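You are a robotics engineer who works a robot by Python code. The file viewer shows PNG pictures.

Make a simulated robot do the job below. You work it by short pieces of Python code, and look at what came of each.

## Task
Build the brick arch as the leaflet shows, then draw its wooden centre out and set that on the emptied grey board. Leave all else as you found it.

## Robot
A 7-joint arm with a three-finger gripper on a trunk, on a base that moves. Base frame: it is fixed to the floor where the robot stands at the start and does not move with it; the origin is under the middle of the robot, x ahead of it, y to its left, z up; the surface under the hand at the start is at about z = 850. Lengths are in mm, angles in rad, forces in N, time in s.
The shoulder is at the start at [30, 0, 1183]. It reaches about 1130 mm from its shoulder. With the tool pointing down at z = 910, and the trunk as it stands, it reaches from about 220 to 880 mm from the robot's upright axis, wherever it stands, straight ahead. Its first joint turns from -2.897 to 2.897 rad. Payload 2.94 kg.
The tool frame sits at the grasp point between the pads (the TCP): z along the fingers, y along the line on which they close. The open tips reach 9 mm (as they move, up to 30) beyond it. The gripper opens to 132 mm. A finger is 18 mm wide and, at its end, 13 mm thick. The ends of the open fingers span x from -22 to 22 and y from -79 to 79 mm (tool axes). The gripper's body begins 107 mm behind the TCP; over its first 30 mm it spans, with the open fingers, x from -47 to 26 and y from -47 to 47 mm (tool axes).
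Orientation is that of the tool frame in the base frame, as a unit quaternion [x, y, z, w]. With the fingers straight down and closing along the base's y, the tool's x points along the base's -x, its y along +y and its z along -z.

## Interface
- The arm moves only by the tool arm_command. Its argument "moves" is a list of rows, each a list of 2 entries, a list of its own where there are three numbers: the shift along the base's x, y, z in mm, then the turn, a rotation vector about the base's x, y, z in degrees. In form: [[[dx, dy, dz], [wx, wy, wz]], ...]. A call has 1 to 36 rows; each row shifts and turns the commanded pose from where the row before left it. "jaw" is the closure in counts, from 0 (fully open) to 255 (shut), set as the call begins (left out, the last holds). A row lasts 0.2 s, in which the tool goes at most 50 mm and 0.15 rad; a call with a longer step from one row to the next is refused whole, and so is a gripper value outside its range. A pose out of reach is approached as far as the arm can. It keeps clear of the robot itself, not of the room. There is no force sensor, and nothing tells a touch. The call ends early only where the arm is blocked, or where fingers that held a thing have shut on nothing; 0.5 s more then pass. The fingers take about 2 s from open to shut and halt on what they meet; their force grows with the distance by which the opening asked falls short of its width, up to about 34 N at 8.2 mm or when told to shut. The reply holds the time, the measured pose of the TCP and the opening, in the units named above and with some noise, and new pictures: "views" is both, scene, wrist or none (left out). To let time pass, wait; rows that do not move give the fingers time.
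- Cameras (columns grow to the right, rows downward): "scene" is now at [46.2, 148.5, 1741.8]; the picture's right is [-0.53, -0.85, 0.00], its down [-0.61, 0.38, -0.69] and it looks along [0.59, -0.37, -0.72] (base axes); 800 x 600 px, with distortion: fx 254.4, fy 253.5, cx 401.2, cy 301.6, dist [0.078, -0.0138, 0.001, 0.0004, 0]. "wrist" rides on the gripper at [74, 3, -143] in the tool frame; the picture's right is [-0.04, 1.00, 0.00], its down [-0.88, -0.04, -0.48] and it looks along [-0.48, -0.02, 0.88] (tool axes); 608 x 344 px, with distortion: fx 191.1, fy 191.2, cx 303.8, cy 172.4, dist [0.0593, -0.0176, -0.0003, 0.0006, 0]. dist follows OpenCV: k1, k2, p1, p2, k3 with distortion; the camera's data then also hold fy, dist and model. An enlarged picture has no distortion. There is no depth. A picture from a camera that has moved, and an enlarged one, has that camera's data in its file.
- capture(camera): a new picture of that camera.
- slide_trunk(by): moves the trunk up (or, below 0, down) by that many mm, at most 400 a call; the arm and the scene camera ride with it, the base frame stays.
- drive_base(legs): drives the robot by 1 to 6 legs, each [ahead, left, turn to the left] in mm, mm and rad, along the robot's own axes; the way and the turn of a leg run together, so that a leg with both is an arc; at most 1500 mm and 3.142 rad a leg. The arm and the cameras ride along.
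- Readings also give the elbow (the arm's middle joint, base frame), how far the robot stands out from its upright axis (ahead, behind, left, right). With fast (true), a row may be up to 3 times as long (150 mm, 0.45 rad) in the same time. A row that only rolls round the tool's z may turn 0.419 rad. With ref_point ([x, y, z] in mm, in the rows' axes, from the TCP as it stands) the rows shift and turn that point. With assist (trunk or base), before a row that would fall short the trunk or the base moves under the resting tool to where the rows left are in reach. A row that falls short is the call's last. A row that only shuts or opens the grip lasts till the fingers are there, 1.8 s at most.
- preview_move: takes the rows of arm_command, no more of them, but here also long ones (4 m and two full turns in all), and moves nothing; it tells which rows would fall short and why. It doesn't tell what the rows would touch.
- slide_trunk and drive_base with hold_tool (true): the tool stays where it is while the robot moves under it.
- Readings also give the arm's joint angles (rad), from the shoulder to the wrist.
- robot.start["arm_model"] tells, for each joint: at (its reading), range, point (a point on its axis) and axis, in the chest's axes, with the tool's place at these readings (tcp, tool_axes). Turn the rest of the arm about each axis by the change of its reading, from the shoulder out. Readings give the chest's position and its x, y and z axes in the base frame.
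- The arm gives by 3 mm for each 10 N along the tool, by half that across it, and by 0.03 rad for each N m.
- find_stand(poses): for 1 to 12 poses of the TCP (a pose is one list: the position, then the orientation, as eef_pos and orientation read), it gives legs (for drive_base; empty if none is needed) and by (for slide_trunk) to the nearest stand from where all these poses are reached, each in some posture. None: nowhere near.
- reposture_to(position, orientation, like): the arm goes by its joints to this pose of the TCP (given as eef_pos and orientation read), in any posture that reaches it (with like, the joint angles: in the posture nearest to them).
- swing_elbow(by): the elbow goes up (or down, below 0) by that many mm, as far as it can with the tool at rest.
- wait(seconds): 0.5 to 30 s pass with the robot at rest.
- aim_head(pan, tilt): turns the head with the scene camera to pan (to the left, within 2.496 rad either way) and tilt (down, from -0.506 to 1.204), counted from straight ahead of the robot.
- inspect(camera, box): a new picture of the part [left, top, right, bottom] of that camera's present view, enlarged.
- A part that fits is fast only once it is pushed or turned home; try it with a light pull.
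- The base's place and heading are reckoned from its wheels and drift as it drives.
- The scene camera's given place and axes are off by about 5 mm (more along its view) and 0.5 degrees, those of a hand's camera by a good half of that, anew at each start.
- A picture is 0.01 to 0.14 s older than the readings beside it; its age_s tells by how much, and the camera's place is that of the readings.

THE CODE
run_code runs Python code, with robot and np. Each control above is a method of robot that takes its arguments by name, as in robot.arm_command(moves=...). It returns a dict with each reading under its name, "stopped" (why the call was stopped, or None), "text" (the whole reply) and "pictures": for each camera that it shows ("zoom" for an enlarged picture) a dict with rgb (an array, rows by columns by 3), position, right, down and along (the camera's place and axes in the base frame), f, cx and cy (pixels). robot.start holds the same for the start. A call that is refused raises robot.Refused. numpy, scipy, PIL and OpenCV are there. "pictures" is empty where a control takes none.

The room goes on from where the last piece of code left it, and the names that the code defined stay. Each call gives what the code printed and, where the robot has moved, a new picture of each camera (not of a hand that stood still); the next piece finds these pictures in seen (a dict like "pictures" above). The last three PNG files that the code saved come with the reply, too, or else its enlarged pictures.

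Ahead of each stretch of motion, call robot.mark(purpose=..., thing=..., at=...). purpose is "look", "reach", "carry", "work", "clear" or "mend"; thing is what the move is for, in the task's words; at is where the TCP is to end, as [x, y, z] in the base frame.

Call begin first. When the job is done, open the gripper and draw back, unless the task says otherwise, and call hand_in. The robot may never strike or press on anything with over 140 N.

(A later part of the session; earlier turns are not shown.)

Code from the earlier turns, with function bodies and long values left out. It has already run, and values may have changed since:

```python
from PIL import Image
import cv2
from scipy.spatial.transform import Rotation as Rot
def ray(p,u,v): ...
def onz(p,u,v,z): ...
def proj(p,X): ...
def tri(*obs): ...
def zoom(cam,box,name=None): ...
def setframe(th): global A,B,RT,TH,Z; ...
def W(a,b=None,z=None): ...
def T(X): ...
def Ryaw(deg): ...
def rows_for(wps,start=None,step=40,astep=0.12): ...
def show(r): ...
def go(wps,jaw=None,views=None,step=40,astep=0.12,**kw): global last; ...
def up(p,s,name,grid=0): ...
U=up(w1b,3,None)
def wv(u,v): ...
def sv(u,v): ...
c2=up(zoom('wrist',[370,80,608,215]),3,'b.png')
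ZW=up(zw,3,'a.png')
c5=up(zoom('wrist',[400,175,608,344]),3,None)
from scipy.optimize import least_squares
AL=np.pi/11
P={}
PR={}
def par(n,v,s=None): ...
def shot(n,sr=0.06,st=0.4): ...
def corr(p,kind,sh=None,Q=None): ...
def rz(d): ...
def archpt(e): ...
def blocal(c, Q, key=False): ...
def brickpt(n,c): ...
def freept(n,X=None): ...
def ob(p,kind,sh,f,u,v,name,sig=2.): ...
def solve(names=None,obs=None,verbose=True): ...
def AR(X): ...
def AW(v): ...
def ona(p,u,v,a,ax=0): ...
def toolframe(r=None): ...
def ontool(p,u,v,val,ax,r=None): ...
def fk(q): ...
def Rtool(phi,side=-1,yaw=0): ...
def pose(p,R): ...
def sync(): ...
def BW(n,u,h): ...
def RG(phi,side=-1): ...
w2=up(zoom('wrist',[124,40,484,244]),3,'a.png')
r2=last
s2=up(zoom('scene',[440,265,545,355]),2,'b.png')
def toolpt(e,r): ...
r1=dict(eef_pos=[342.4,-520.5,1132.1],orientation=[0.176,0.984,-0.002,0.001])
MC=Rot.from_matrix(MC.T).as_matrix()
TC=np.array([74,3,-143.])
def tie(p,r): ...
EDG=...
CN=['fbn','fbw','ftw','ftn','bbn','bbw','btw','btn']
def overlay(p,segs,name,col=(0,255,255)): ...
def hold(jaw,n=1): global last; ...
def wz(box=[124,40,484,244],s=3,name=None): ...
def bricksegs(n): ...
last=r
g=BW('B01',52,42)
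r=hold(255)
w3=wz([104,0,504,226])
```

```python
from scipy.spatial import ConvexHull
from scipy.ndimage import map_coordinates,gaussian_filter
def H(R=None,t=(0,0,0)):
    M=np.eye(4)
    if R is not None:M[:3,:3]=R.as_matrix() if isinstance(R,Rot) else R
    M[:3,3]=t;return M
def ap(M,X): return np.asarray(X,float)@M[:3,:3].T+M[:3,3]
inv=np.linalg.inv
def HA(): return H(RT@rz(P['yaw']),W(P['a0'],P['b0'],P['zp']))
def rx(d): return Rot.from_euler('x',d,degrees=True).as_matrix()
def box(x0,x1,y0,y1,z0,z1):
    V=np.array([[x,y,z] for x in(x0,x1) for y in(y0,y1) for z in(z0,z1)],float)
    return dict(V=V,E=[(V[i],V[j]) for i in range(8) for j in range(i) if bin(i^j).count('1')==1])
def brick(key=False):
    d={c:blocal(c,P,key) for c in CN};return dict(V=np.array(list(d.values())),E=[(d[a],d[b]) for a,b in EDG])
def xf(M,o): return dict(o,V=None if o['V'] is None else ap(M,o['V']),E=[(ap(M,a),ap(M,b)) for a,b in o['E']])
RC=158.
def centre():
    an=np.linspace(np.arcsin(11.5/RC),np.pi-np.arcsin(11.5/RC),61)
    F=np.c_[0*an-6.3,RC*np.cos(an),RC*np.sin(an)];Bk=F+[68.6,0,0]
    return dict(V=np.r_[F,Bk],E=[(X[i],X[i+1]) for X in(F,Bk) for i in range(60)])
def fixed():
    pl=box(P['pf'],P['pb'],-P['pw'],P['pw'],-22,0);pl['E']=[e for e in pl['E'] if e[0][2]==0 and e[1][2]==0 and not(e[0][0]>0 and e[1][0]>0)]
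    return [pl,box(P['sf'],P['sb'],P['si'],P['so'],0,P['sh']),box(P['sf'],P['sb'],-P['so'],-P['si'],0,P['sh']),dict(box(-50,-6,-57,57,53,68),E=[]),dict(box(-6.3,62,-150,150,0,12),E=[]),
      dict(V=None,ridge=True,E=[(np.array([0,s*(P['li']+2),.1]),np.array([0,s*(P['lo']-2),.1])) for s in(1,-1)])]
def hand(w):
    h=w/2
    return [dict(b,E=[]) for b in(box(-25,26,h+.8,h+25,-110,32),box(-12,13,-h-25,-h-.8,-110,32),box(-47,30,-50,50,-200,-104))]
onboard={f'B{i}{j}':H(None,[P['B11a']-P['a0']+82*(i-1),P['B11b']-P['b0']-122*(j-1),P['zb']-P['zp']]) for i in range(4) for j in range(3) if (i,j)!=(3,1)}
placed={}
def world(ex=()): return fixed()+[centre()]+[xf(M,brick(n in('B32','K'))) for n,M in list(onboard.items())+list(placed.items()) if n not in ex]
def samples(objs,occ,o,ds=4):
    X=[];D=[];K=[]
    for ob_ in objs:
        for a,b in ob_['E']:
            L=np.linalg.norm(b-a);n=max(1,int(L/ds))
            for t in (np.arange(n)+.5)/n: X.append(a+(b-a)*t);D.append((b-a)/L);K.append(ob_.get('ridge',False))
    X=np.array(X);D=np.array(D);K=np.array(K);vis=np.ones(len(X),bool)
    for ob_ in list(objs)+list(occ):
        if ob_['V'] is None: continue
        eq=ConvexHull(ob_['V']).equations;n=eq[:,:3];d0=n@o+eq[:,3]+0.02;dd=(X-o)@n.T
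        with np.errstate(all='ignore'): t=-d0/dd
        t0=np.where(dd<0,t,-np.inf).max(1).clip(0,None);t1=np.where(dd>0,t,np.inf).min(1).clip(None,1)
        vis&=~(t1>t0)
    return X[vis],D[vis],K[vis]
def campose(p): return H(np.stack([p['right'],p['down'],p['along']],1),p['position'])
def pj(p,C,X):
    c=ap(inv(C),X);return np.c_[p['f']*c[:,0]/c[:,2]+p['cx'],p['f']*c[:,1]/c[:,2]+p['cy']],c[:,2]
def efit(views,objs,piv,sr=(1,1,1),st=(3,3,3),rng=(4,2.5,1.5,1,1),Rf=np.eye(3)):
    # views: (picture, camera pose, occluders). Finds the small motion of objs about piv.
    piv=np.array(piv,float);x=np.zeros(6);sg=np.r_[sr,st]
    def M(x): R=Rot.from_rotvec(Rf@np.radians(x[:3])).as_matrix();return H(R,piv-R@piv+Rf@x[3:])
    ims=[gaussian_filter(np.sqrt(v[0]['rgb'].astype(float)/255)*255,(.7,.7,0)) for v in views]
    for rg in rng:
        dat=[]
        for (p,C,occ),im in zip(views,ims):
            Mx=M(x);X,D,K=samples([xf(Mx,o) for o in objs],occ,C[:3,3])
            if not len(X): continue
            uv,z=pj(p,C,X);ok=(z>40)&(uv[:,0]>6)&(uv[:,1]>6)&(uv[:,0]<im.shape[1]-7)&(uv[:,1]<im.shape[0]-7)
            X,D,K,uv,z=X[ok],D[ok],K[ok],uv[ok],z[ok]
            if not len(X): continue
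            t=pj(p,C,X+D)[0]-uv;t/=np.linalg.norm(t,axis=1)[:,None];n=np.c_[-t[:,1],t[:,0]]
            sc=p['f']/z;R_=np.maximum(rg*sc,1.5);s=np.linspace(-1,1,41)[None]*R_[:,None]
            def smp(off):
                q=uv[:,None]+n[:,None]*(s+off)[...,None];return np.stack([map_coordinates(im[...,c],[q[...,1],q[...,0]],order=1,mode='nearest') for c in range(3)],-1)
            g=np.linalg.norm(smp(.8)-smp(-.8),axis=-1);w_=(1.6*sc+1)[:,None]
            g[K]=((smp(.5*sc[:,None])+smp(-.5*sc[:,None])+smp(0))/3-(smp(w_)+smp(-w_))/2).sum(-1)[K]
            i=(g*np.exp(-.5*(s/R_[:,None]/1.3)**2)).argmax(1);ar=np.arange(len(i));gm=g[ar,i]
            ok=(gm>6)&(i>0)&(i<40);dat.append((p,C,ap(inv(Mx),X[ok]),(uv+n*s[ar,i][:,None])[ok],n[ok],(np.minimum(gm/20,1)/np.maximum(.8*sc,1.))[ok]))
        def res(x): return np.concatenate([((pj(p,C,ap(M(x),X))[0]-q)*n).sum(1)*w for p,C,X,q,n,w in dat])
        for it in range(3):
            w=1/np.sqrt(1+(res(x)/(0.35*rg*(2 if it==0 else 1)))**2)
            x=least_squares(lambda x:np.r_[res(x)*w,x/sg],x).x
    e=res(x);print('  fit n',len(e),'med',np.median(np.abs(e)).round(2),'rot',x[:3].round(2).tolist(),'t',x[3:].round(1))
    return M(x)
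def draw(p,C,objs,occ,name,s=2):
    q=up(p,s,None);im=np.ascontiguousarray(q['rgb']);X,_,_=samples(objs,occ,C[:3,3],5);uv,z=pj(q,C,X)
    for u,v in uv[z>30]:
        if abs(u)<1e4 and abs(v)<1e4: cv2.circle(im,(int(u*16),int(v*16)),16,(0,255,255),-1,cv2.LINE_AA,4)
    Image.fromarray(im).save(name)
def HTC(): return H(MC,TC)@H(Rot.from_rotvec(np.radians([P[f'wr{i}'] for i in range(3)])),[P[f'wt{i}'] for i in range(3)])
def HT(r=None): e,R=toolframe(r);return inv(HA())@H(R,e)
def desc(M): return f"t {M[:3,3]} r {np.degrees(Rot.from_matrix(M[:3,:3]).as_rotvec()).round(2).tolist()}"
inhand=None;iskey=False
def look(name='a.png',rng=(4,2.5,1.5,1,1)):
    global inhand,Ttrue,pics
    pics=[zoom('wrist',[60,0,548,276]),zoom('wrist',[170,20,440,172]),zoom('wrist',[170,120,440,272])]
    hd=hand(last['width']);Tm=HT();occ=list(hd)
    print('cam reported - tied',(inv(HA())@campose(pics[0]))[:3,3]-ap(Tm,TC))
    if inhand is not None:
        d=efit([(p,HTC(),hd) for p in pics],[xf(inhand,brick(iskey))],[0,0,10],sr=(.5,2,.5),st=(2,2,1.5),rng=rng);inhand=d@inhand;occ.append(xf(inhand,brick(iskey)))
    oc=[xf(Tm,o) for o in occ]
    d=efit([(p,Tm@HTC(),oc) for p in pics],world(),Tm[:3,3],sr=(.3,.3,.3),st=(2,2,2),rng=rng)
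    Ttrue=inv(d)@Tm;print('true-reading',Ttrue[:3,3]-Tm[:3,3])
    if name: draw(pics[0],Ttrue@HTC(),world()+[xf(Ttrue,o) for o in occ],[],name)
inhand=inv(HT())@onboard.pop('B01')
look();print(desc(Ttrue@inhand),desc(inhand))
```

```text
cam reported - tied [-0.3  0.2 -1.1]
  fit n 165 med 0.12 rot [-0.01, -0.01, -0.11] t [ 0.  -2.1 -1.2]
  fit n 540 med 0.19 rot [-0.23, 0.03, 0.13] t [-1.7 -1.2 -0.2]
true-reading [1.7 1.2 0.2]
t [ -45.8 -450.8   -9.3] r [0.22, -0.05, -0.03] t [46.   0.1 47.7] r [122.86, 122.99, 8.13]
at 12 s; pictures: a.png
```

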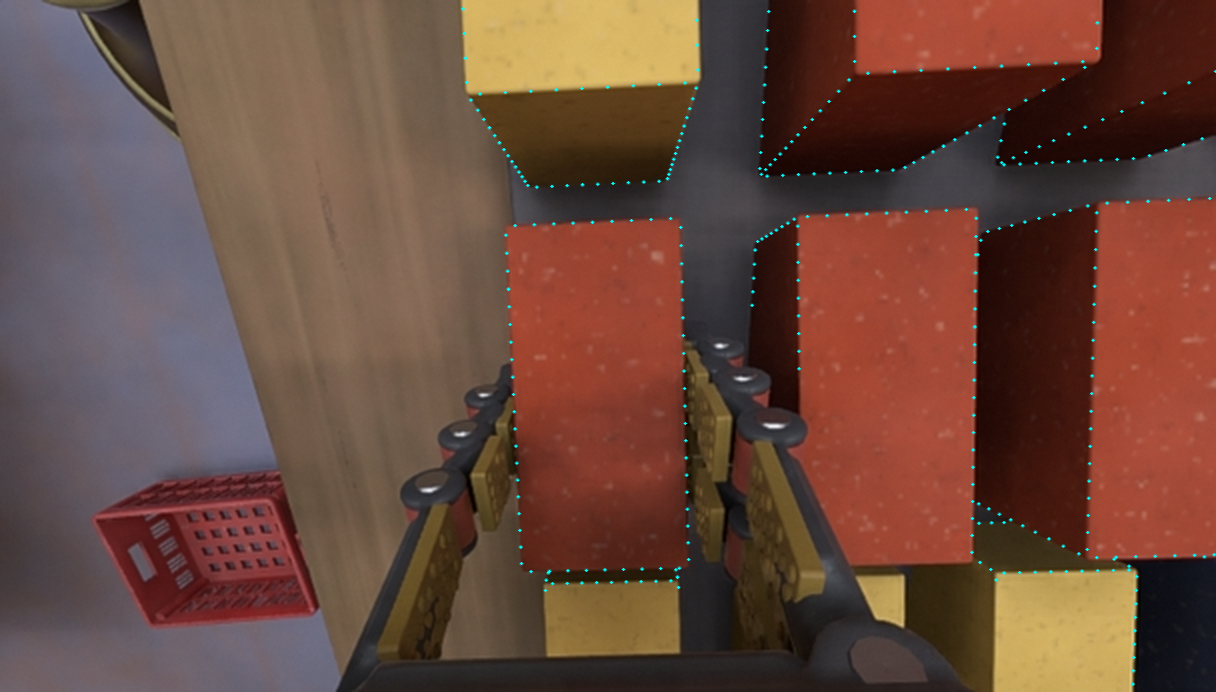

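```python
BD=dict(r0=157.,L=100.6,D=50.,LK=125.5,rho=1.0)
def brick(key=False):
    d={c:blocal(c,BD,key) for c in CN}
    nn={(0,'f'):[-1,0,0],(0,'b'):[1,0,0],(1,'b'):[0,0,-1],(1,'t'):[0,np.sin(AL),np.cos(AL)],(2,'n'):[0,np.cos(AL/2),-np.sin(AL/2)],(2,'w'):[0,-np.cos(AL/2),np.sin(AL/2)]}
    return dict(V=np.array(list(d.values())),E=[(d[a],d[b]) for a,b in EDG],N=np.array([[nn[i,a[i]] for i in range(3) if a[i]==b[i]] for a,b in EDG],float))
def xf(M,o):
    q=dict(o,V=None if o['V'] is None else ap(M,o['V']),E=[(ap(M,a),ap(M,b)) for a,b in o['E']])
    if 'N' in o:q['N']=o['N']@M[:3,:3].T
    return q
def samples(objs,occ,o,ds=4):
    X=[];D=[];K=[];S=[]
    for ob_ in objs:
        for j,(a,b) in enumerate(ob_['E']):
            L=np.linalg.norm(b-a);n=max(1,int(L/ds));sh=np.zeros(3)
            if 'N' in ob_:
                n1,n2=ob_['N'][j];v=o-a;m=n1+n2
                if (v@n1)*(v@n2)<0:
                    c=np.cross(b-a,v);m=c*np.sign(c@m)
                sh=BD['rho']*(m/np.linalg.norm(m)-(n1+n2)/(1+n1@n2))
            for t in (np.arange(n)+.5)/n: X.append(a+(b-a)*t);D.append((b-a)/L);K.append(ob_.get('ridge',False));S.append(sh)
    X=np.array(X);D=np.array(D);K=np.array(K);vis=np.ones(len(X),bool)
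    for ob_ in list(objs)+list(occ):
        if ob_['V'] is None: continue
        eq=ConvexHull(ob_['V']).equations;n=eq[:,:3];d0=n@o+eq[:,3]+0.02;dd=(X-o)@n.T
        with np.errstate(all='ignore'): t=-d0/dd
        t0=np.where(dd<0,t,-np.inf).max(1).clip(0,None);t1=np.where(dd>0,t,np.inf).min(1).clip(None,1)
        vis&=~(t1>t0)
    return (X+np.array(S))[vis],D[vis],K[vis]
def edata(p,C,objs,occ,rg):
    im=gaussian_filter(np.sqrt(p['rgb'].astype(float)/255)*255,(.7,.7,0))
    X,D,K=samples(objs,occ,C[:3,3]);uv,z=pj(p,C,X);ok=(z>40)&(uv[:,0]>6)&(uv[:,1]>6)&(uv[:,0]<im.shape[1]-7)&(uv[:,1]<im.shape[0]-7)
    X,D,uv,z=X[ok],D[ok],uv[ok],z[ok];t=pj(p,C,X+D)[0]-uv;t/=np.linalg.norm(t,axis=1)[:,None];n=np.c_[-t[:,1],t[:,0]]
    sc=p['f']/z;s=np.linspace(-1,1,41)[None]*np.maximum(rg*sc,1.5)[:,None]
    def smp(off):
        q=uv[:,None]+n[:,None]*(s+off)[...,None];return np.stack([map_coordinates(im[...,c],[q[...,1],q[...,0]],order=1,mode='nearest') for c in range(3)],-1)
    g=np.linalg.norm(smp(.8)-smp(-.8),axis=-1);i=g.argmax(1);ar=np.arange(len(i));ok=(g[ar,i]>8)&(i>0)&(i<40)
    return X[ok],(uv+n*s[ar,i][:,None])[ok],n[ok]
allb=dict(onboard);allb['B01']=H(None,onboard['B11'][:3,3]-[82,0,0])
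def raw(p,s): 
    q=up(p,1/s+1e-9,None);return q
vs=[(raw(U,3),inv(HA())@campose(corr(U,'w','W1')),[xf(HT(r1),o) for o in hand(132)],allb),(raw(w2,3),inv(HA())@campose(corr(w2,'w','W2')),[xf(HT(r2),o) for o in hand(67)],allb),(pics[0],Ttrue@HTC(),[xf(Ttrue,o) for o in hand(50)+[xf(inhand,brick())]],onboard),
 (raw(s2,2),inv(HA())@campose(corr(s2,'s','S2')),[],{k:allb[k] for k in('B00','B10','B20','B30','B21')})]
for it in range(3):
    dat=[]
    for vi,(p,C,occ,bs) in enumerate(vs):
        ob2={n:xf(M,brick(n=='B32')) for n,M in bs.items()}
        if it==0 or True: C=inv(efit([(p,C,occ)],list(ob2.values()),[30,-450,20],rng=(2,1)))@C
        for n in bs:
            if n=='B32':continue
            X,q,nr=edata(p,C,[ob2[n]],occ+[o for m,o in ob2.items() if m!=n],1.2);l=X-bs[n][:3,3]
            dat.append((vi,p,C,X,q,nr,l))
    def res(x):
        out=[]
        for vi,p,C,X,q,nr,l in dat:
            an=np.arctan2(l[:,2],BD['r0']-l[:,1]);rr=np.hypot(l[:,2],BD['r0']-l[:,1])-BD['r0']
            Y=X+x[0]*np.c_[0*an,1-np.cos(an),np.sin(an)]+(x[1]*rr/100)[:,None]*np.c_[0*an,-np.cos(an),np.sin(an)]+x[2]*l*[1/50,0,0]+(x[3]*rr/100*an/AL)[:,None]*np.c_[0*an,np.sin(an),np.cos(an)]
            y=x[4+6*vi:10+6*vi];out.append(((pj(p,C@H(Rot.from_rotvec(y[:3]/300),y[3:]),Y)[0]-q)*nr).sum(1))
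        return np.concatenate(out)
    s=least_squares(res,np.zeros(28),loss='cauchy',f_scale=.4);BD['r0']+=s.x[0];BD['L']+=s.x[1];BD['D']+=s.x[2];print(BD,'dalpha deg',np.degrees(s.x[3]/100))
```

```text
fit n 1369 med 0.15 rot [-0.07, -0.05, -0.09] t [ 0.2 -0.1 -0.4]
  fit n 615 med 0.18 rot [0.06, 0.04, -0.05] t [ 0.1  0.2 -0.2]
  fit n 356 med 0.17 rot [0.08, -0.01, -0.01] t [ 0.   0.3 -0. ]
  fit n 615 med 0.13 rot [-0.05, 0.17, -0.11] t [-0.7  0.9  1.2]
{'r0': np.float64(158.84575893940536), 'L': np.float64(100.82201831991233), 'D': np.float64(50.19629393367704), 'LK': 125.5, 'rho': 1.0} dalpha deg -0.02602470361494503
  fit n 1370 med 0.15 rot [-0.1, -0.11, -0.1] t [ 0.4 -0.1 -1.1]
  fit n 616 med 0.16 rot [0.13, -0.08, -0.05] t [ 0.1  0.3 -0.7]
  fit n 356 med 0.16 rot [0.18, -0.04, -0.03] t [ 0.   0.4 -0.4]
  fit n 613 med 0.09 rot [-0.05, 0.09, -0.09] t [ 0.4  0.1 -0.7]
{'r0': np.float64(158.94035661167672), 'L': np.float64(100.81489742702607), 'D': np.float64(50.20099470403169), 'LK': 125.5, 'rho': 1.0} dalpha deg -0.0391716832665353
  fit n 1370 med 0.15 rot [-0.1, -0.11, -0.1] t [ 0.4 -0.1 -1.1]
  fit n 616 med 0.16 rot [0.13, -0.08, -0.05] t [ 0.1  0.3 -0.7]
  fit n 356 med 0.16 rot [0.18, -0.04, -0.03] t [ 0.   0.4 -0.4]
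  fit n 613 med 0.09 rot [-0.05, 0.09, -0.09] t [ 0.5  0.1 -0.7]
{'r0': np.float64(158.9267786141151), 'L': np.float64(100.81473118215335), 'D': np.float64(50.20014285099897), 'LK': 125.5, 'rho': 1.0} dalpha deg -0.03624484137345485
at 12 s; pictures: none, as the robot has not moved
```

```python
def smooth(wps,rad=45,vmax=44,wmax=0.135,acc=16,vend=6):
    # wps: 4x4 poses in the arch frame, the first is the start
    pts=[wps[0]]
    def mix(M,N,t): 
        R=Rot.from_matrix(M[:3,:3]);return H(Rot.from_rotvec((Rot.from_matrix(N[:3,:3])*R.inv()).as_rotvec()*t)*R,M[:3,3]*(1-t)+N[:3,3]*t)
    def line(M,N): return [mix(M,N,t) for t in np.linspace(0,1,41)[1:]]
    for i in range(1,len(wps)-1):
        l1=np.linalg.norm(wps[i][:3,3]-wps[i-1][:3,3]);l2=np.linalg.norm(wps[i][:3,3]-wps[i+1][:3,3]);rd=rad[i-1] if np.ndim(rad) else rad
        a=mix(wps[i],wps[i-1],min(.5,rd/max(l1,1e-6)));b=mix(wps[i],wps[i+1],min(.5,rd/max(l2,1e-6)))
        pts+=line(pts[-1],a)+[mix(mix(a,wps[i],t),mix(wps[i],b,t),t) for t in np.linspace(0,1,21)[1:]]
    pts+=line(pts[-1],wps[-1])
    d=np.array([max(np.linalg.norm(b[:3,3]-a[:3,3]),Rot.from_matrix(b[:3,:3]@a[:3,:3].T).magnitude()*vmax/wmax) for a,b in zip(pts,pts[1:])])+1e-9
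    s=np.cumsum(d)-d/2;v=np.minimum(vmax,np.minimum(np.sqrt(vend**2+2*acc*s),np.sqrt(vend**2+2*acc*(d.sum()-s))))
    t=np.r_[0,np.cumsum(d/v)];n=max(1,int(np.ceil(t[-1])));out=[]
    for f in np.interp(np.linspace(0,t[-1],n+1)[1:],t,np.arange(len(t))):
        i=min(int(f),len(pts)-2);out.append(mix(pts[i],pts[i+1],f-i))
    return out
def towps(ps): return [((HA()@M)[:3,3],Rot.from_matrix((HA()@M)[:3,:3])) for M in ps]
def flow(wps,jaw=None,start=None,preview=False,**k):
    sync();S=HT()
    if start is not None:
        dR=S[:3,:3]@start[:3,:3].T;dt=S[:3,3]-start[:3,3];wps=[H(dR@M[:3,:3],M[:3,3]+dt) for M in wps]
    w=towps(smooth([S]+list(wps),**k))
    if preview:
        w=w[::-1][::int(np.ceil(len(w)/36))][::-1]
        print(len(w),robot.preview_move(moves=rows_for(w,step=4000,astep=3)[0])['text']);return
    return go(w,jaw=jaw,step=49.9,astep=.1495)
def mark(p,t,M): robot.mark(purpose=p,thing=t,at=[float(v) for v in (HA()@M)[:3,3]])
def sh(M,d): return H(None,d)@M
AMID=28.
def target(k,side,r=None):
    r=r or (RC+.3)/np.cos(AL/2)
    return H(rz(180 if side>0 else 0),[AMID,0,0])@H(rx(-np.degrees(AL)*k))@H(None,[0,-r,0])
for n in onboard: onboard[n][1,3]+=.3;onboard[n][2,3]-=.7
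look(None);print(desc(Ttrue@inhand),desc(inhand))
TG=target(0,-1);G=TG@inv(inhand);S=HT()
mark('carry','red brick',G)
flow([sh(S,[0,0,120]),sh(G,[0,-8,108]),sh(G,[0,-2,26])],rad=35)
look();print(desc(Ttrue@inhand),desc(inhand))
sc=up(zoom('scene',[400,295,480,360]),1.5,'b.png')
```

```text
cam reported - tied [-0.3  0.2 -1.1]
  fit n 165 med 0.19 rot [-0.06, -0.22, -0.09] t [-0.4 -0.   1.6]
  fit n 535 med 0.13 rot [-0.05, -0.01, 0.1] t [-1.6 -1.1 -0.2]
true-reading [1.6 1.1 0.2]
t [ -46.  -451.3  -11.3] r [-0.17, -0.09, 0.08] t [45.5  0.1 49.5] r [122.8, 122.75, 8.29]
t 15.3 T [ 601.4 -141.6  939. ] err [ 0.1  1.6 -0.4] rerr [-0.  -0.2 -0.4] w 49.7 stop None q [0.67, 0.431, 0.476, 1.515, 0.194, 0.775, 1.115] trunk [-247.0, 293.0]
cam reported - tied [-0.6 -0.5  0.2]
  fit n 165 med 0.18 rot [-0.05, 0.28, 0.0] t [ 0.1  0.1 -0. ]
  fit n 201 med 0.14 rot [0.02, -0.13, 0.04] t [-1.2 -1.  -0.6]
true-reading [1.2 1.  0.6]
t [  29.9 -159.    26.4] r [0.21, -0.1, -0.45] t [45.9  0.2 49.2] r [122.92, 122.88, 7.94]
at 15 s; pictures: scene, wrist, a.png, b.png
```

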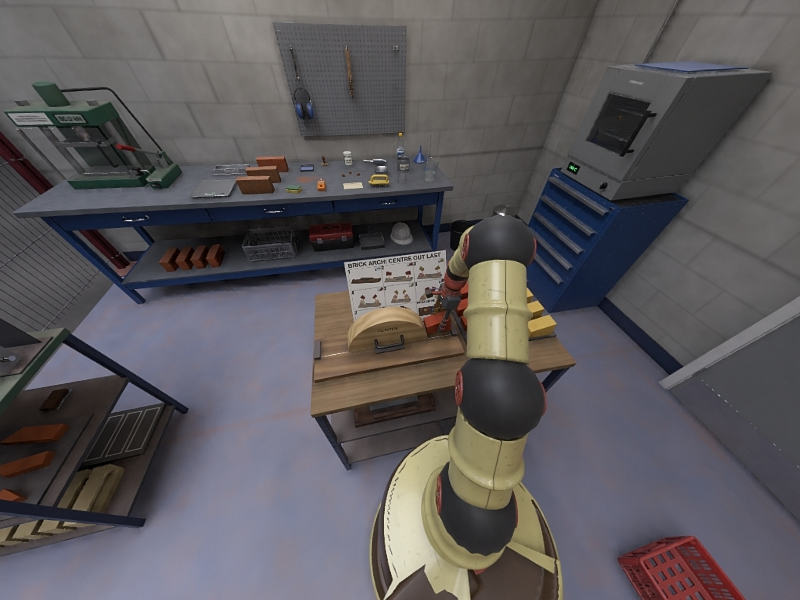

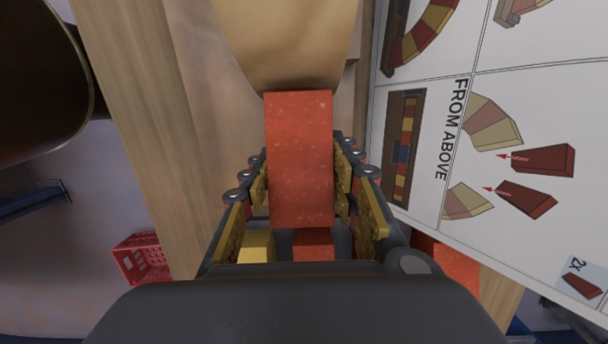

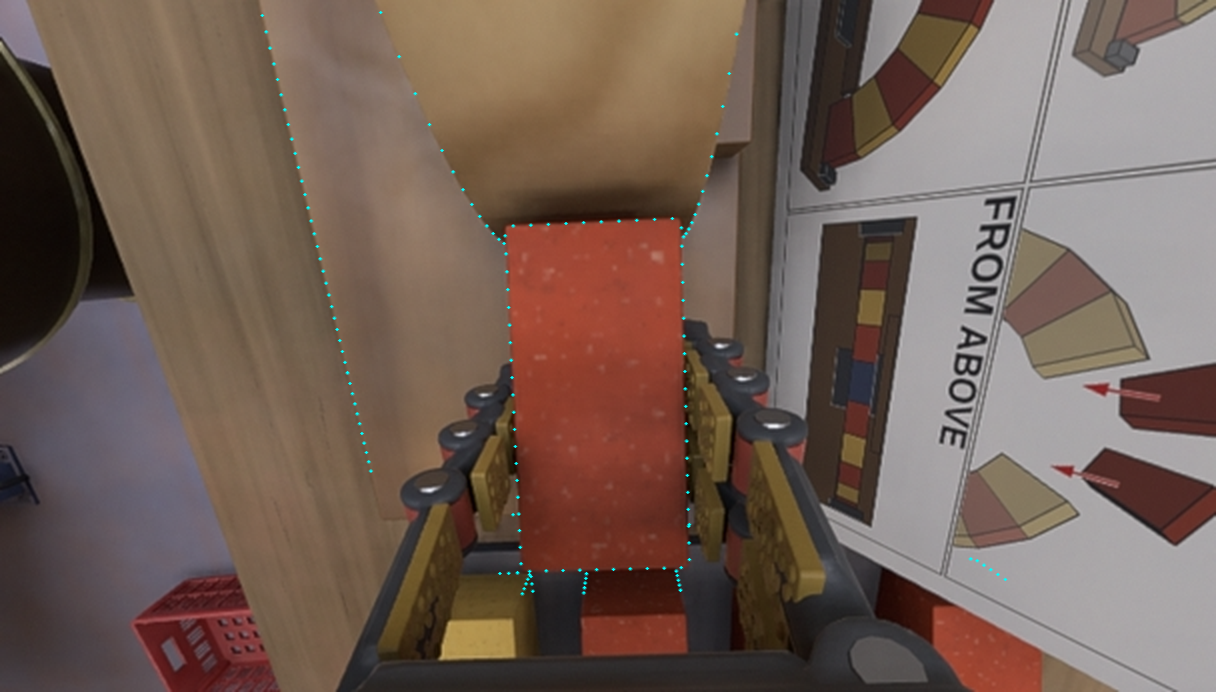

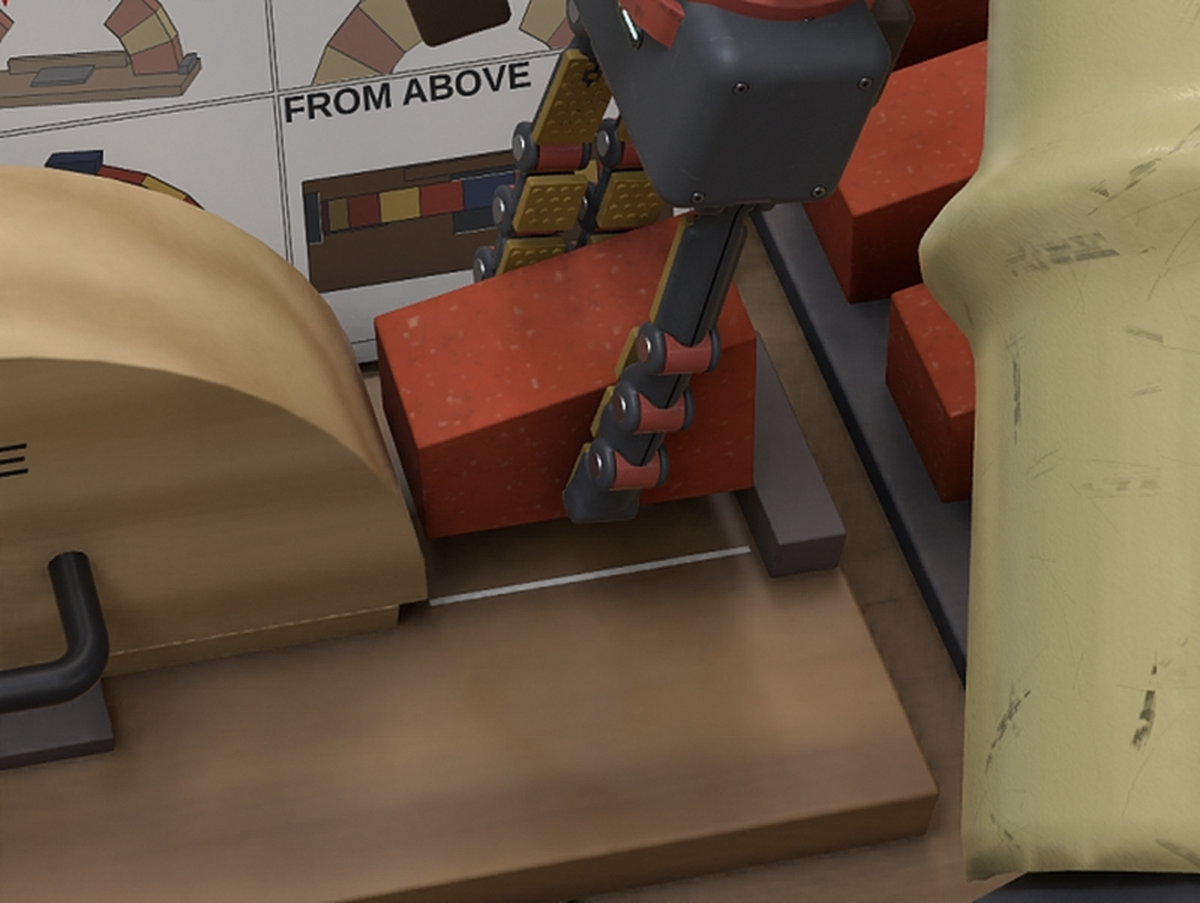

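```python
_fixed=fixed
def fixed(): return _fixed()+[dict(V=np.array([[a,b,z] for a,z in[(107,-20),(260,245),(260,-20)] for b in(-293,132)],float),E=[])]
def sbox(X,m=6):
    p=robot.capture(camera='scene')['pictures']['scene'];uv=proj(corr(p,'s'),ap(HA(),X));return [*(uv.min(0)-m),*(uv.max(0)+m)]
def scam(p): return inv(HA())@campose(corr(p,'s'))
def slook(Mb,name='b.png',held=True,key=False,ex=(),st=(1.5,1.5,1),sr=(.3,.3,.5),s=1.5,m=18):
    bo=xf(Mb,brick(key));occ=[xf(Ttrue,o) for o in hand(last['width'])] if held else []
    ps=[zoom('scene',sbox([[-95,290,0],[-95,-290,0],[60,0,170],[80,-290,0]])),zoom('scene',sbox(bo['V'],m))]
    C=scam(ps[0]);wd=world(ex)
    d=efit([(p,C,occ+[bo]) for p in ps],wd,[28,0,50],sr=(.2,.2,.2),st=(3,3,3),rng=(6,4,2.5,1.5,1,1));C=inv(d)@C
    d=efit([(ps[1],C,occ+wd)],[bo],bo['V'].mean(0),sr=sr,st=st,rng=(3,2,1,1));M=d@Mb
    if name: draw(ps[1],C,wd+[xf(M,brick(key))],occ,name,s)
    return M
M=slook(Ttrue@inhand);print(desc(M))
```

```text
fit n 769 med 0.19 rot [0.07, -0.21, -0.01] t [-1.1  0.7  1.9]
  fit n 114 med 0.13 rot [-0.11, 0.05, -0.09] t [-0.1 -0.5 -0.5]
t [  29.8 -159.5   25.8] r [0.11, -0.05, -0.53]
at 15 s; pictures: b.png
```

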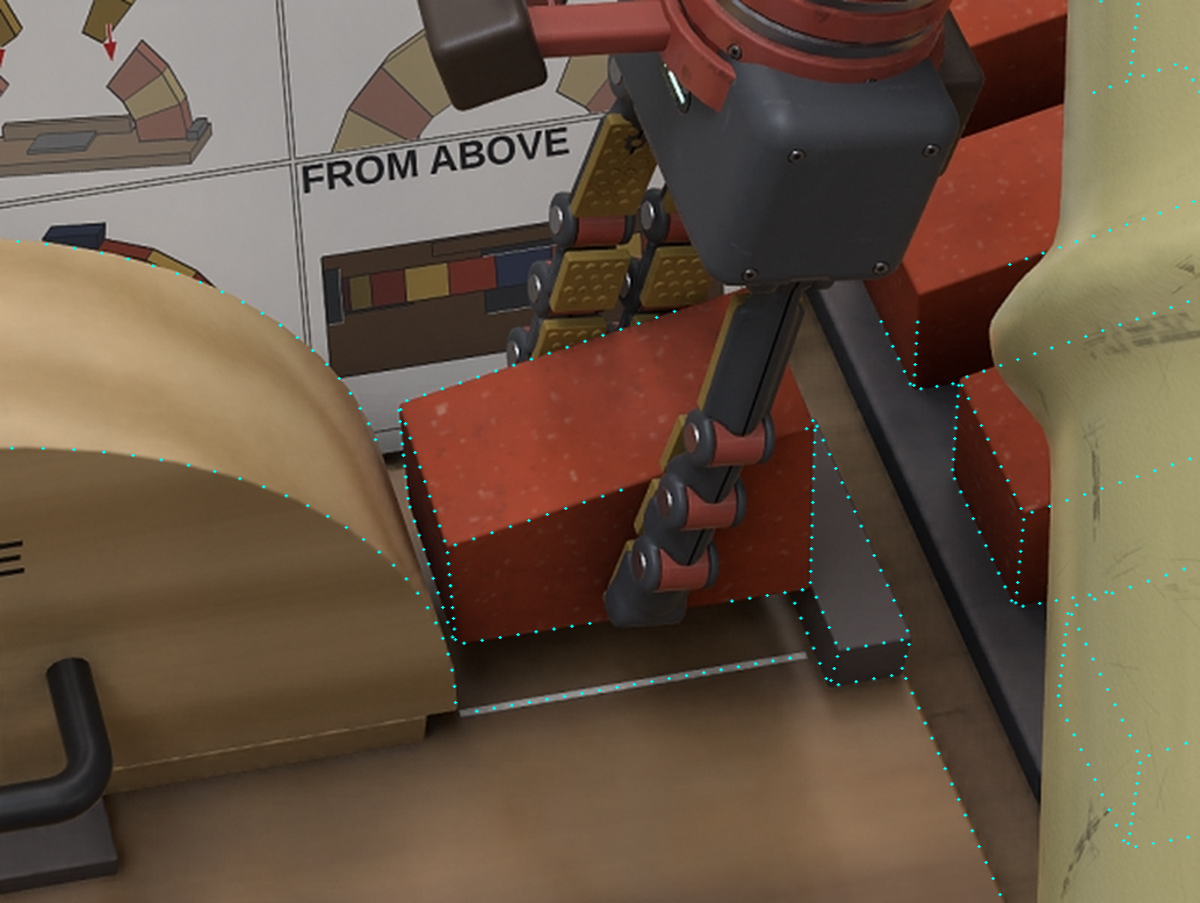

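```python
Ttrue=M@inv(inhand)
TG=target(0,-1,160.4);G=TG@inv(inhand)
flow([sh(G,[0,-1,7]),sh(G,[0,0,-1.2])],start=Ttrue,rad=3,vmax=12,acc=5,vend=2)
look(None);print(desc(Ttrue@inhand))
M=slook(Ttrue@inhand);print(desc(M))
```

```text
t 16.4 T [ 600.  -143.2  913.7] err [-0.1 -0.8  1.6] rerr [0.1 0.1 0.1] w 49.7 stop None q [0.674, 0.466, 0.492, 1.501, 0.201, 0.74, 1.091] trunk [-247.0, 293.0]
cam reported - tied [ 0.5 -2.1 -0.1]
  fit n 155 med 0.18 rot [-0.06, -0.21, 0.04] t [ 0.1 -0.1  0.1]
  fit n 128 med 0.09 rot [0.07, -0.11, 0.15] t [-1.4  0.3 -0.4]
true-reading [ 1.4 -0.3  0.4]
t [  28.1 -162.     0.5] r [-0.07, -0.07, -0.02]
  fit n 727 med 0.19 rot [0.07, -0.18, -0.02] t [-1.3  0.6  1.7]
  fit n 98 med 0.13 rot [0.04, 0.04, -0.04] t [ 0.3 -0.2 -0.2]
t [  28.4 -162.2    0.4] r [-0.03, -0.03, -0.06]
at 16 s; pictures: scene, wrist, b.png
```

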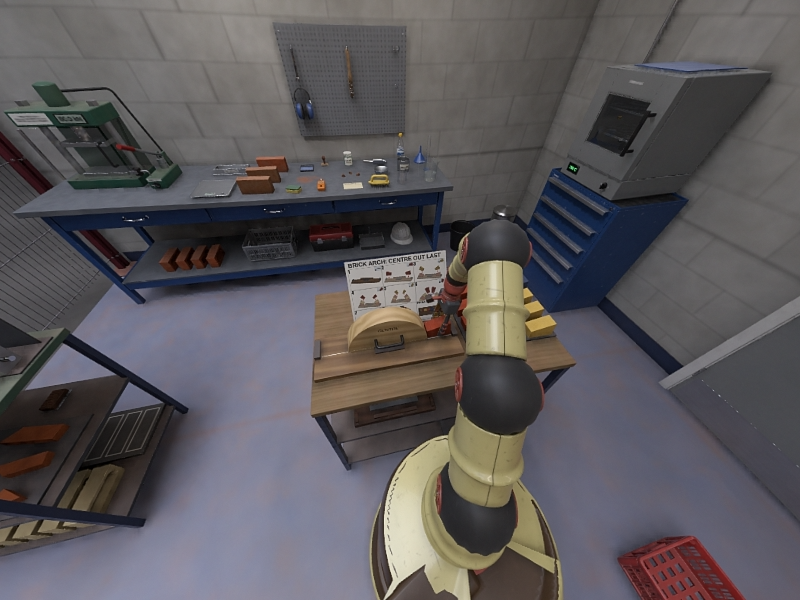

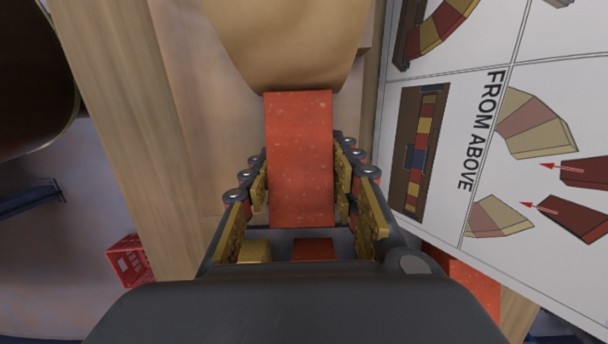

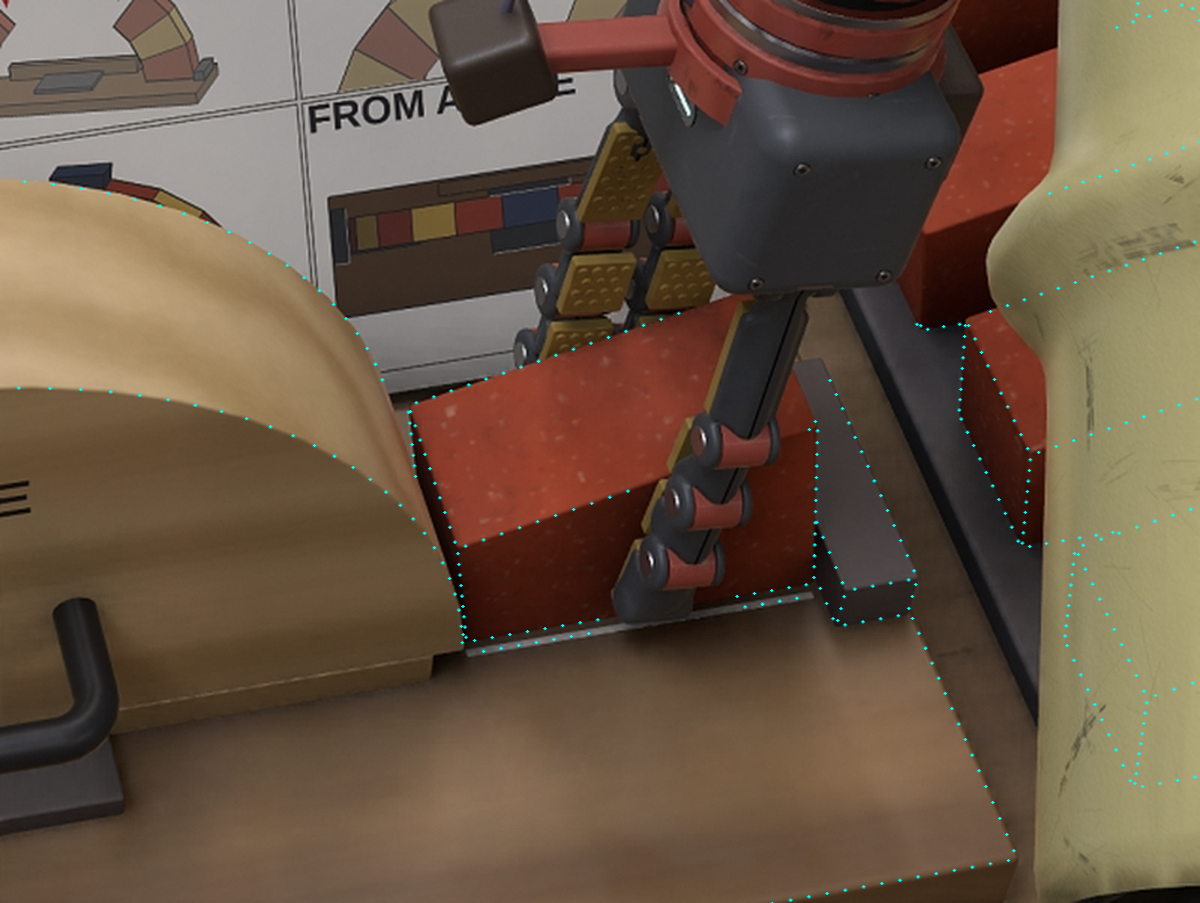

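```python
flow([sh(HT(),[0,2.4,0])],vmax=2,acc=2,vend=1)
look(None);print(desc(Ttrue@inhand))
M=slook(Ttrue@inhand,None);print(desc(M))
```

```text
t 17.1 T [ 600.4 -141.5  914.4] err [ 0.4 -0.6  0.7] rerr [-0.   0.  -0.2] w 49.7 stop None q [0.67, 0.464, 0.494, 1.503, 0.201, 0.738, 1.096] trunk [-247.0, 293.0]
cam reported - tied [ 0.1 -1.9  0.9]
  fit n 152 med 0.18 rot [-0.07, -0.24, 0.01] t [-0.2  0.  -0.2]
  fit n 129 med 0.1 rot [0.05, -0.09, 0.08] t [-1.3 -0.5  0.3]
true-reading [ 1.3  0.5 -0.3]
t [  28.5 -159.9    0.5] r [-0.29, -0.14, -0.13]
  fit n 726 med 0.19 rot [0.08, -0.16, -0.02] t [-1.1  0.6  1.8]
  fit n 78 med 0.13 rot [-0.02, 0.06, -0.14] t [ 0.   0.3 -0.1]
t [  28.6 -159.6    0.4] r [-0.31, -0.08, -0.27]
at 17 s; pictures: scene, wrist, 074_zoom.png, 076_zoom.png, 078_zoom.png
```

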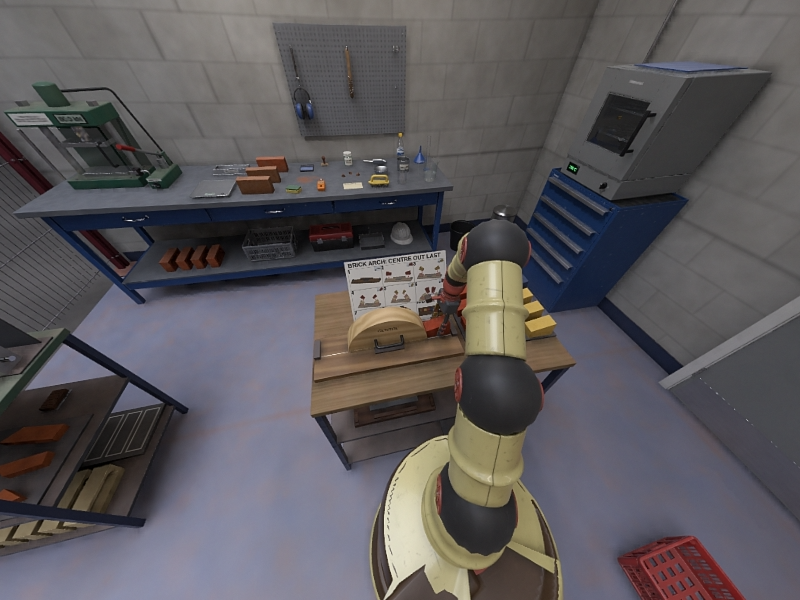

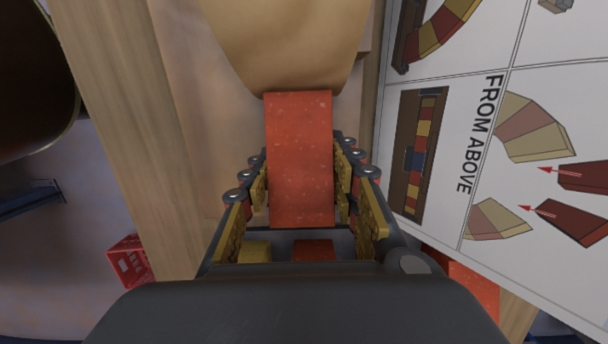

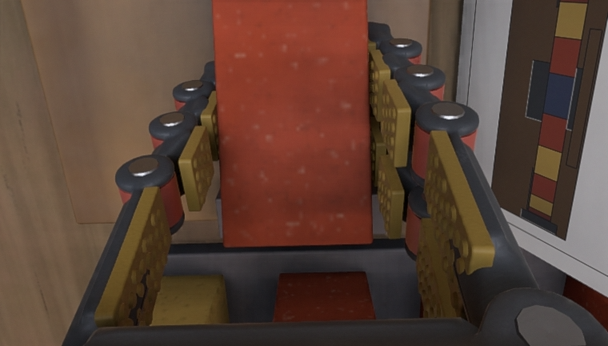

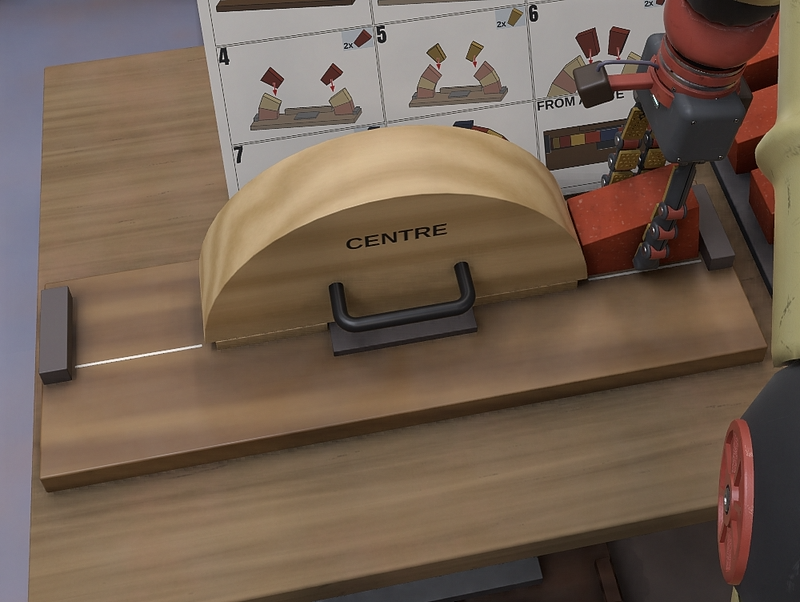

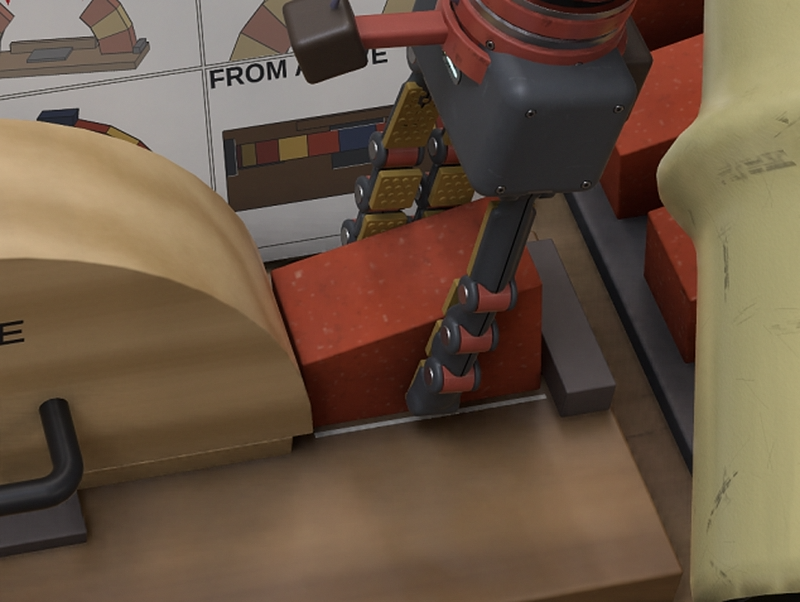

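```python
def Rt(phi):
    f=np.radians(phi);z=np.array([0,np.sin(f),-np.cos(f)]);x=np.array([0,np.cos(f),np.sin(f)]);return np.stack([x,np.cross(z,x),z],1)
def grasp(n,phi,u,h): return onboard[n]@H(Rt(phi),[0,-u,h])
def back(M,d): return M@H(None,[0,0,-d])
placed['R0']=H(None,[28.5,-159.7,0])
S=HT();mark('clear','red brick',sh(S,[0,0,80]))
hold(130)
G=grasp('B11',8,52,42);mark('reach','red brick',G)
flow([sh(S,[0,0,105]),sh(G,[0,0,116]),sh(G,[0,0,66])],rad=40)
inhand=None;look(None);print(desc(Ttrue),desc(G))
M=slook(placed['R0'],held=False,ex=['R0'],st=(2,2,.01),sr=(.01,.01,1),s=1);print(desc(M));placed['R0']=M
```

```text
t 18.8 T [ 600.5 -139.1  911.1] err [ 0.5  1.7 -2.6] rerr [ 0.2  0.  -0.2] w 64.4 stop None q [0.668, 0.468, 0.496, 1.503, 0.202, 0.737, 1.096] trunk [-247.0, 293.0]
t 21.7 T [ 607.5 -433.5  967.9] err [-1.9 -0.6  0.6] rerr [-0.  -0.   0.2] w 64.4 stop None q [1.044, 0.778, 0.283, 1.051, 0.122, 1.119, 0.815] trunk [-247.0, 293.0]
cam reported - tied [-0.3 -3.   0.6]
  fit n 1189 med 0.16 rot [-0.03, 0.02, -0.05] t [-2.4  0.5 -0.6]
true-reading [ 2.4 -0.5  0.6]
t [  37.  -504.8   97.5] r [-122.89, -123.36, -8.64] t [  36.5 -503.7   30.3] r [-123.13, -123.13, -8.61]
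  fit n 1161 med 0.22 rot [-0.01, -0.11, -0.02] t [-0.9  0.7  1.4]
  fit n 124 med 0.08 rot [-0.0, 0.0, -0.04] t [ 0.3 -0.2 -0. ]
t [  28.9 -159.9   -0. ] r [-0.0, 0.0, -0.04]
at 22 s; pictures: scene, wrist, b.png
```

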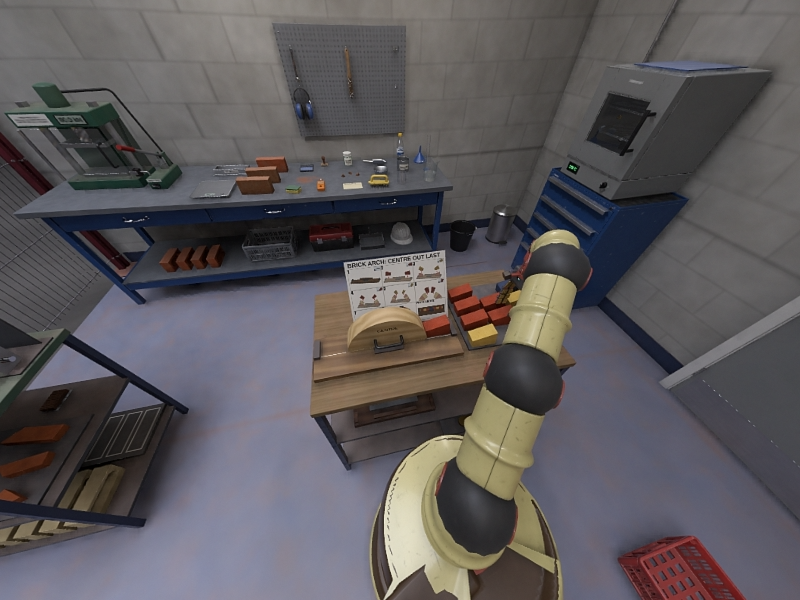

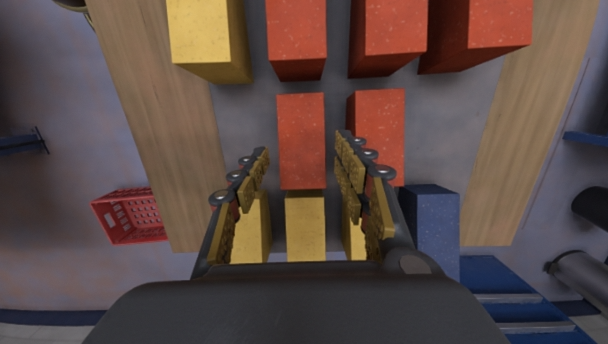

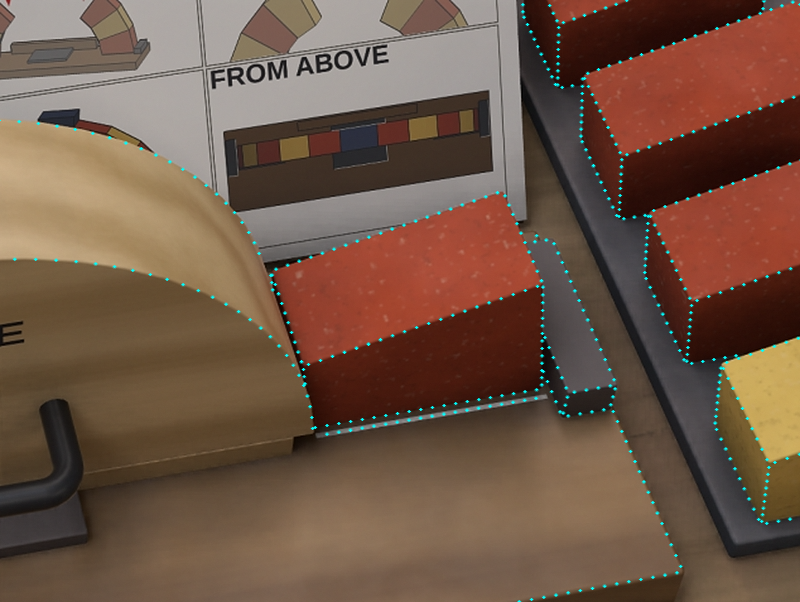

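```python
def pick(n,G,jaw=134):
    global inhand,iskey
    flow([G],jaw=jaw,start=Ttrue,vmax=25,acc=10,vend=4)
    hold(255);iskey=(n=='B32');Mb=onboard.pop(n);inhand=inv(G)@Mb
    look(None);print('brick now',desc(Ttrue@inhand),'was',desc(Mb))
    I=inv(Ttrue)@Mb;an=np.degrees(np.arctan2(I[2,1],I[0,1]));inhand=H(Rt(an).T,I[:3,3]*[1,0,1]);print('inhand',an,inhand[:3,3])
    assert 47<last['width']<52
def yawed(M,deg,pos): return H(rz(deg)@M[:3,:3],pos)
pick('B11',G)
TG=target(0,1,160);G=TG@inv(inhand);S=HT()
path=[sh(S,[0,0,125]),yawed(S,50,[-70,-200,175]),yawed(S,90,[-95,-20,175]),yawed(S,145,[-65,170,170]),sh(G,[0,6,90]),sh(G,[0,1.5,26])]
flow(path,preview=True)
mark('carry','red brick',G)
flow(path,rad=[35,100,100,60,35])
look(None);print(desc(Ttrue@inhand))
M=slook(Ttrue@inhand,s=1);print(desc(M))
```

```text
t 23.1 T [ 607.1 -432.1  899.4] err [ 0.1  0.3 -1.4] rerr [ 0.  -0.   0.2] w 64.4 stop None q [1.044, 0.846, 0.318, 1.038, 0.127, 1.026, 0.803] trunk [-247.0, 293.0]
t 24.5 T [ 607.6 -432.2  899.6] err [ 0.6  0.2 -1.2] rerr [ 0.  -0.   0.2] w 49.9 stop None q [1.042, 0.846, 0.318, 1.038, 0.126, 1.026, 0.805] trunk [-247.0, 293.0]
cam reported - tied [ 1.  -2.5  1.1]
  fit n 165 med 0.19 rot [-0.11, -0.47, 0.06] t [ 0.2 -0.1 -0.7]
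  fit n 607 med 0.18 rot [0.01, -0.01, 0.01] t [-1.9  0.8 -1.1]
true-reading [ 1.9 -0.8  1.1]
brick now t [  36.4 -452.   -12. ] r [-0.49, -0.09, 0.08] was t [  36.5 -451.7  -11.7] r [0.0, 0.0, 0.0]
inhand 7.978374515183545 [45.9  0.  48.2]
30 every row is in reach
t 31.7 T [601.3 283.2 940.8] err [ 0.2 -1.2  2.4] rerr [-0.1  0.  -0.2] w 49.9 stop None q [-0.147, 0.532, 0.428, 1.386, -0.161, 0.862, -0.965] trunk [-247.0, 293.0]
cam reported - tied [ 0.5  0.1 -1.2]
  fit n 165 med 0.12 rot [-0.07, 0.09, 0.12] t [-0.  -0.2  0.1]
  fit n 139 med 0.13 rot [-0.07, -0.28, -0.08] t [-0.7  2.  -0.3]
true-reading [ 0.7 -2.   0.3]
t [ 28.6 158.3  28.8] r [0.59, 0.19, 179.81]
  fit n 850 med 0.17 rot [-0.0, -0.09, -0.02] t [-0.7  0.8  1.3]
  fit n 71 med 0.13 rot [0.03, -0.09, -0.19] t [-0.1  0.3 -0.2]
t [ 28.4 158.6  28.5] r [0.45, 0.14, 179.62]
at 32 s; pictures: scene, wrist, b.png
```

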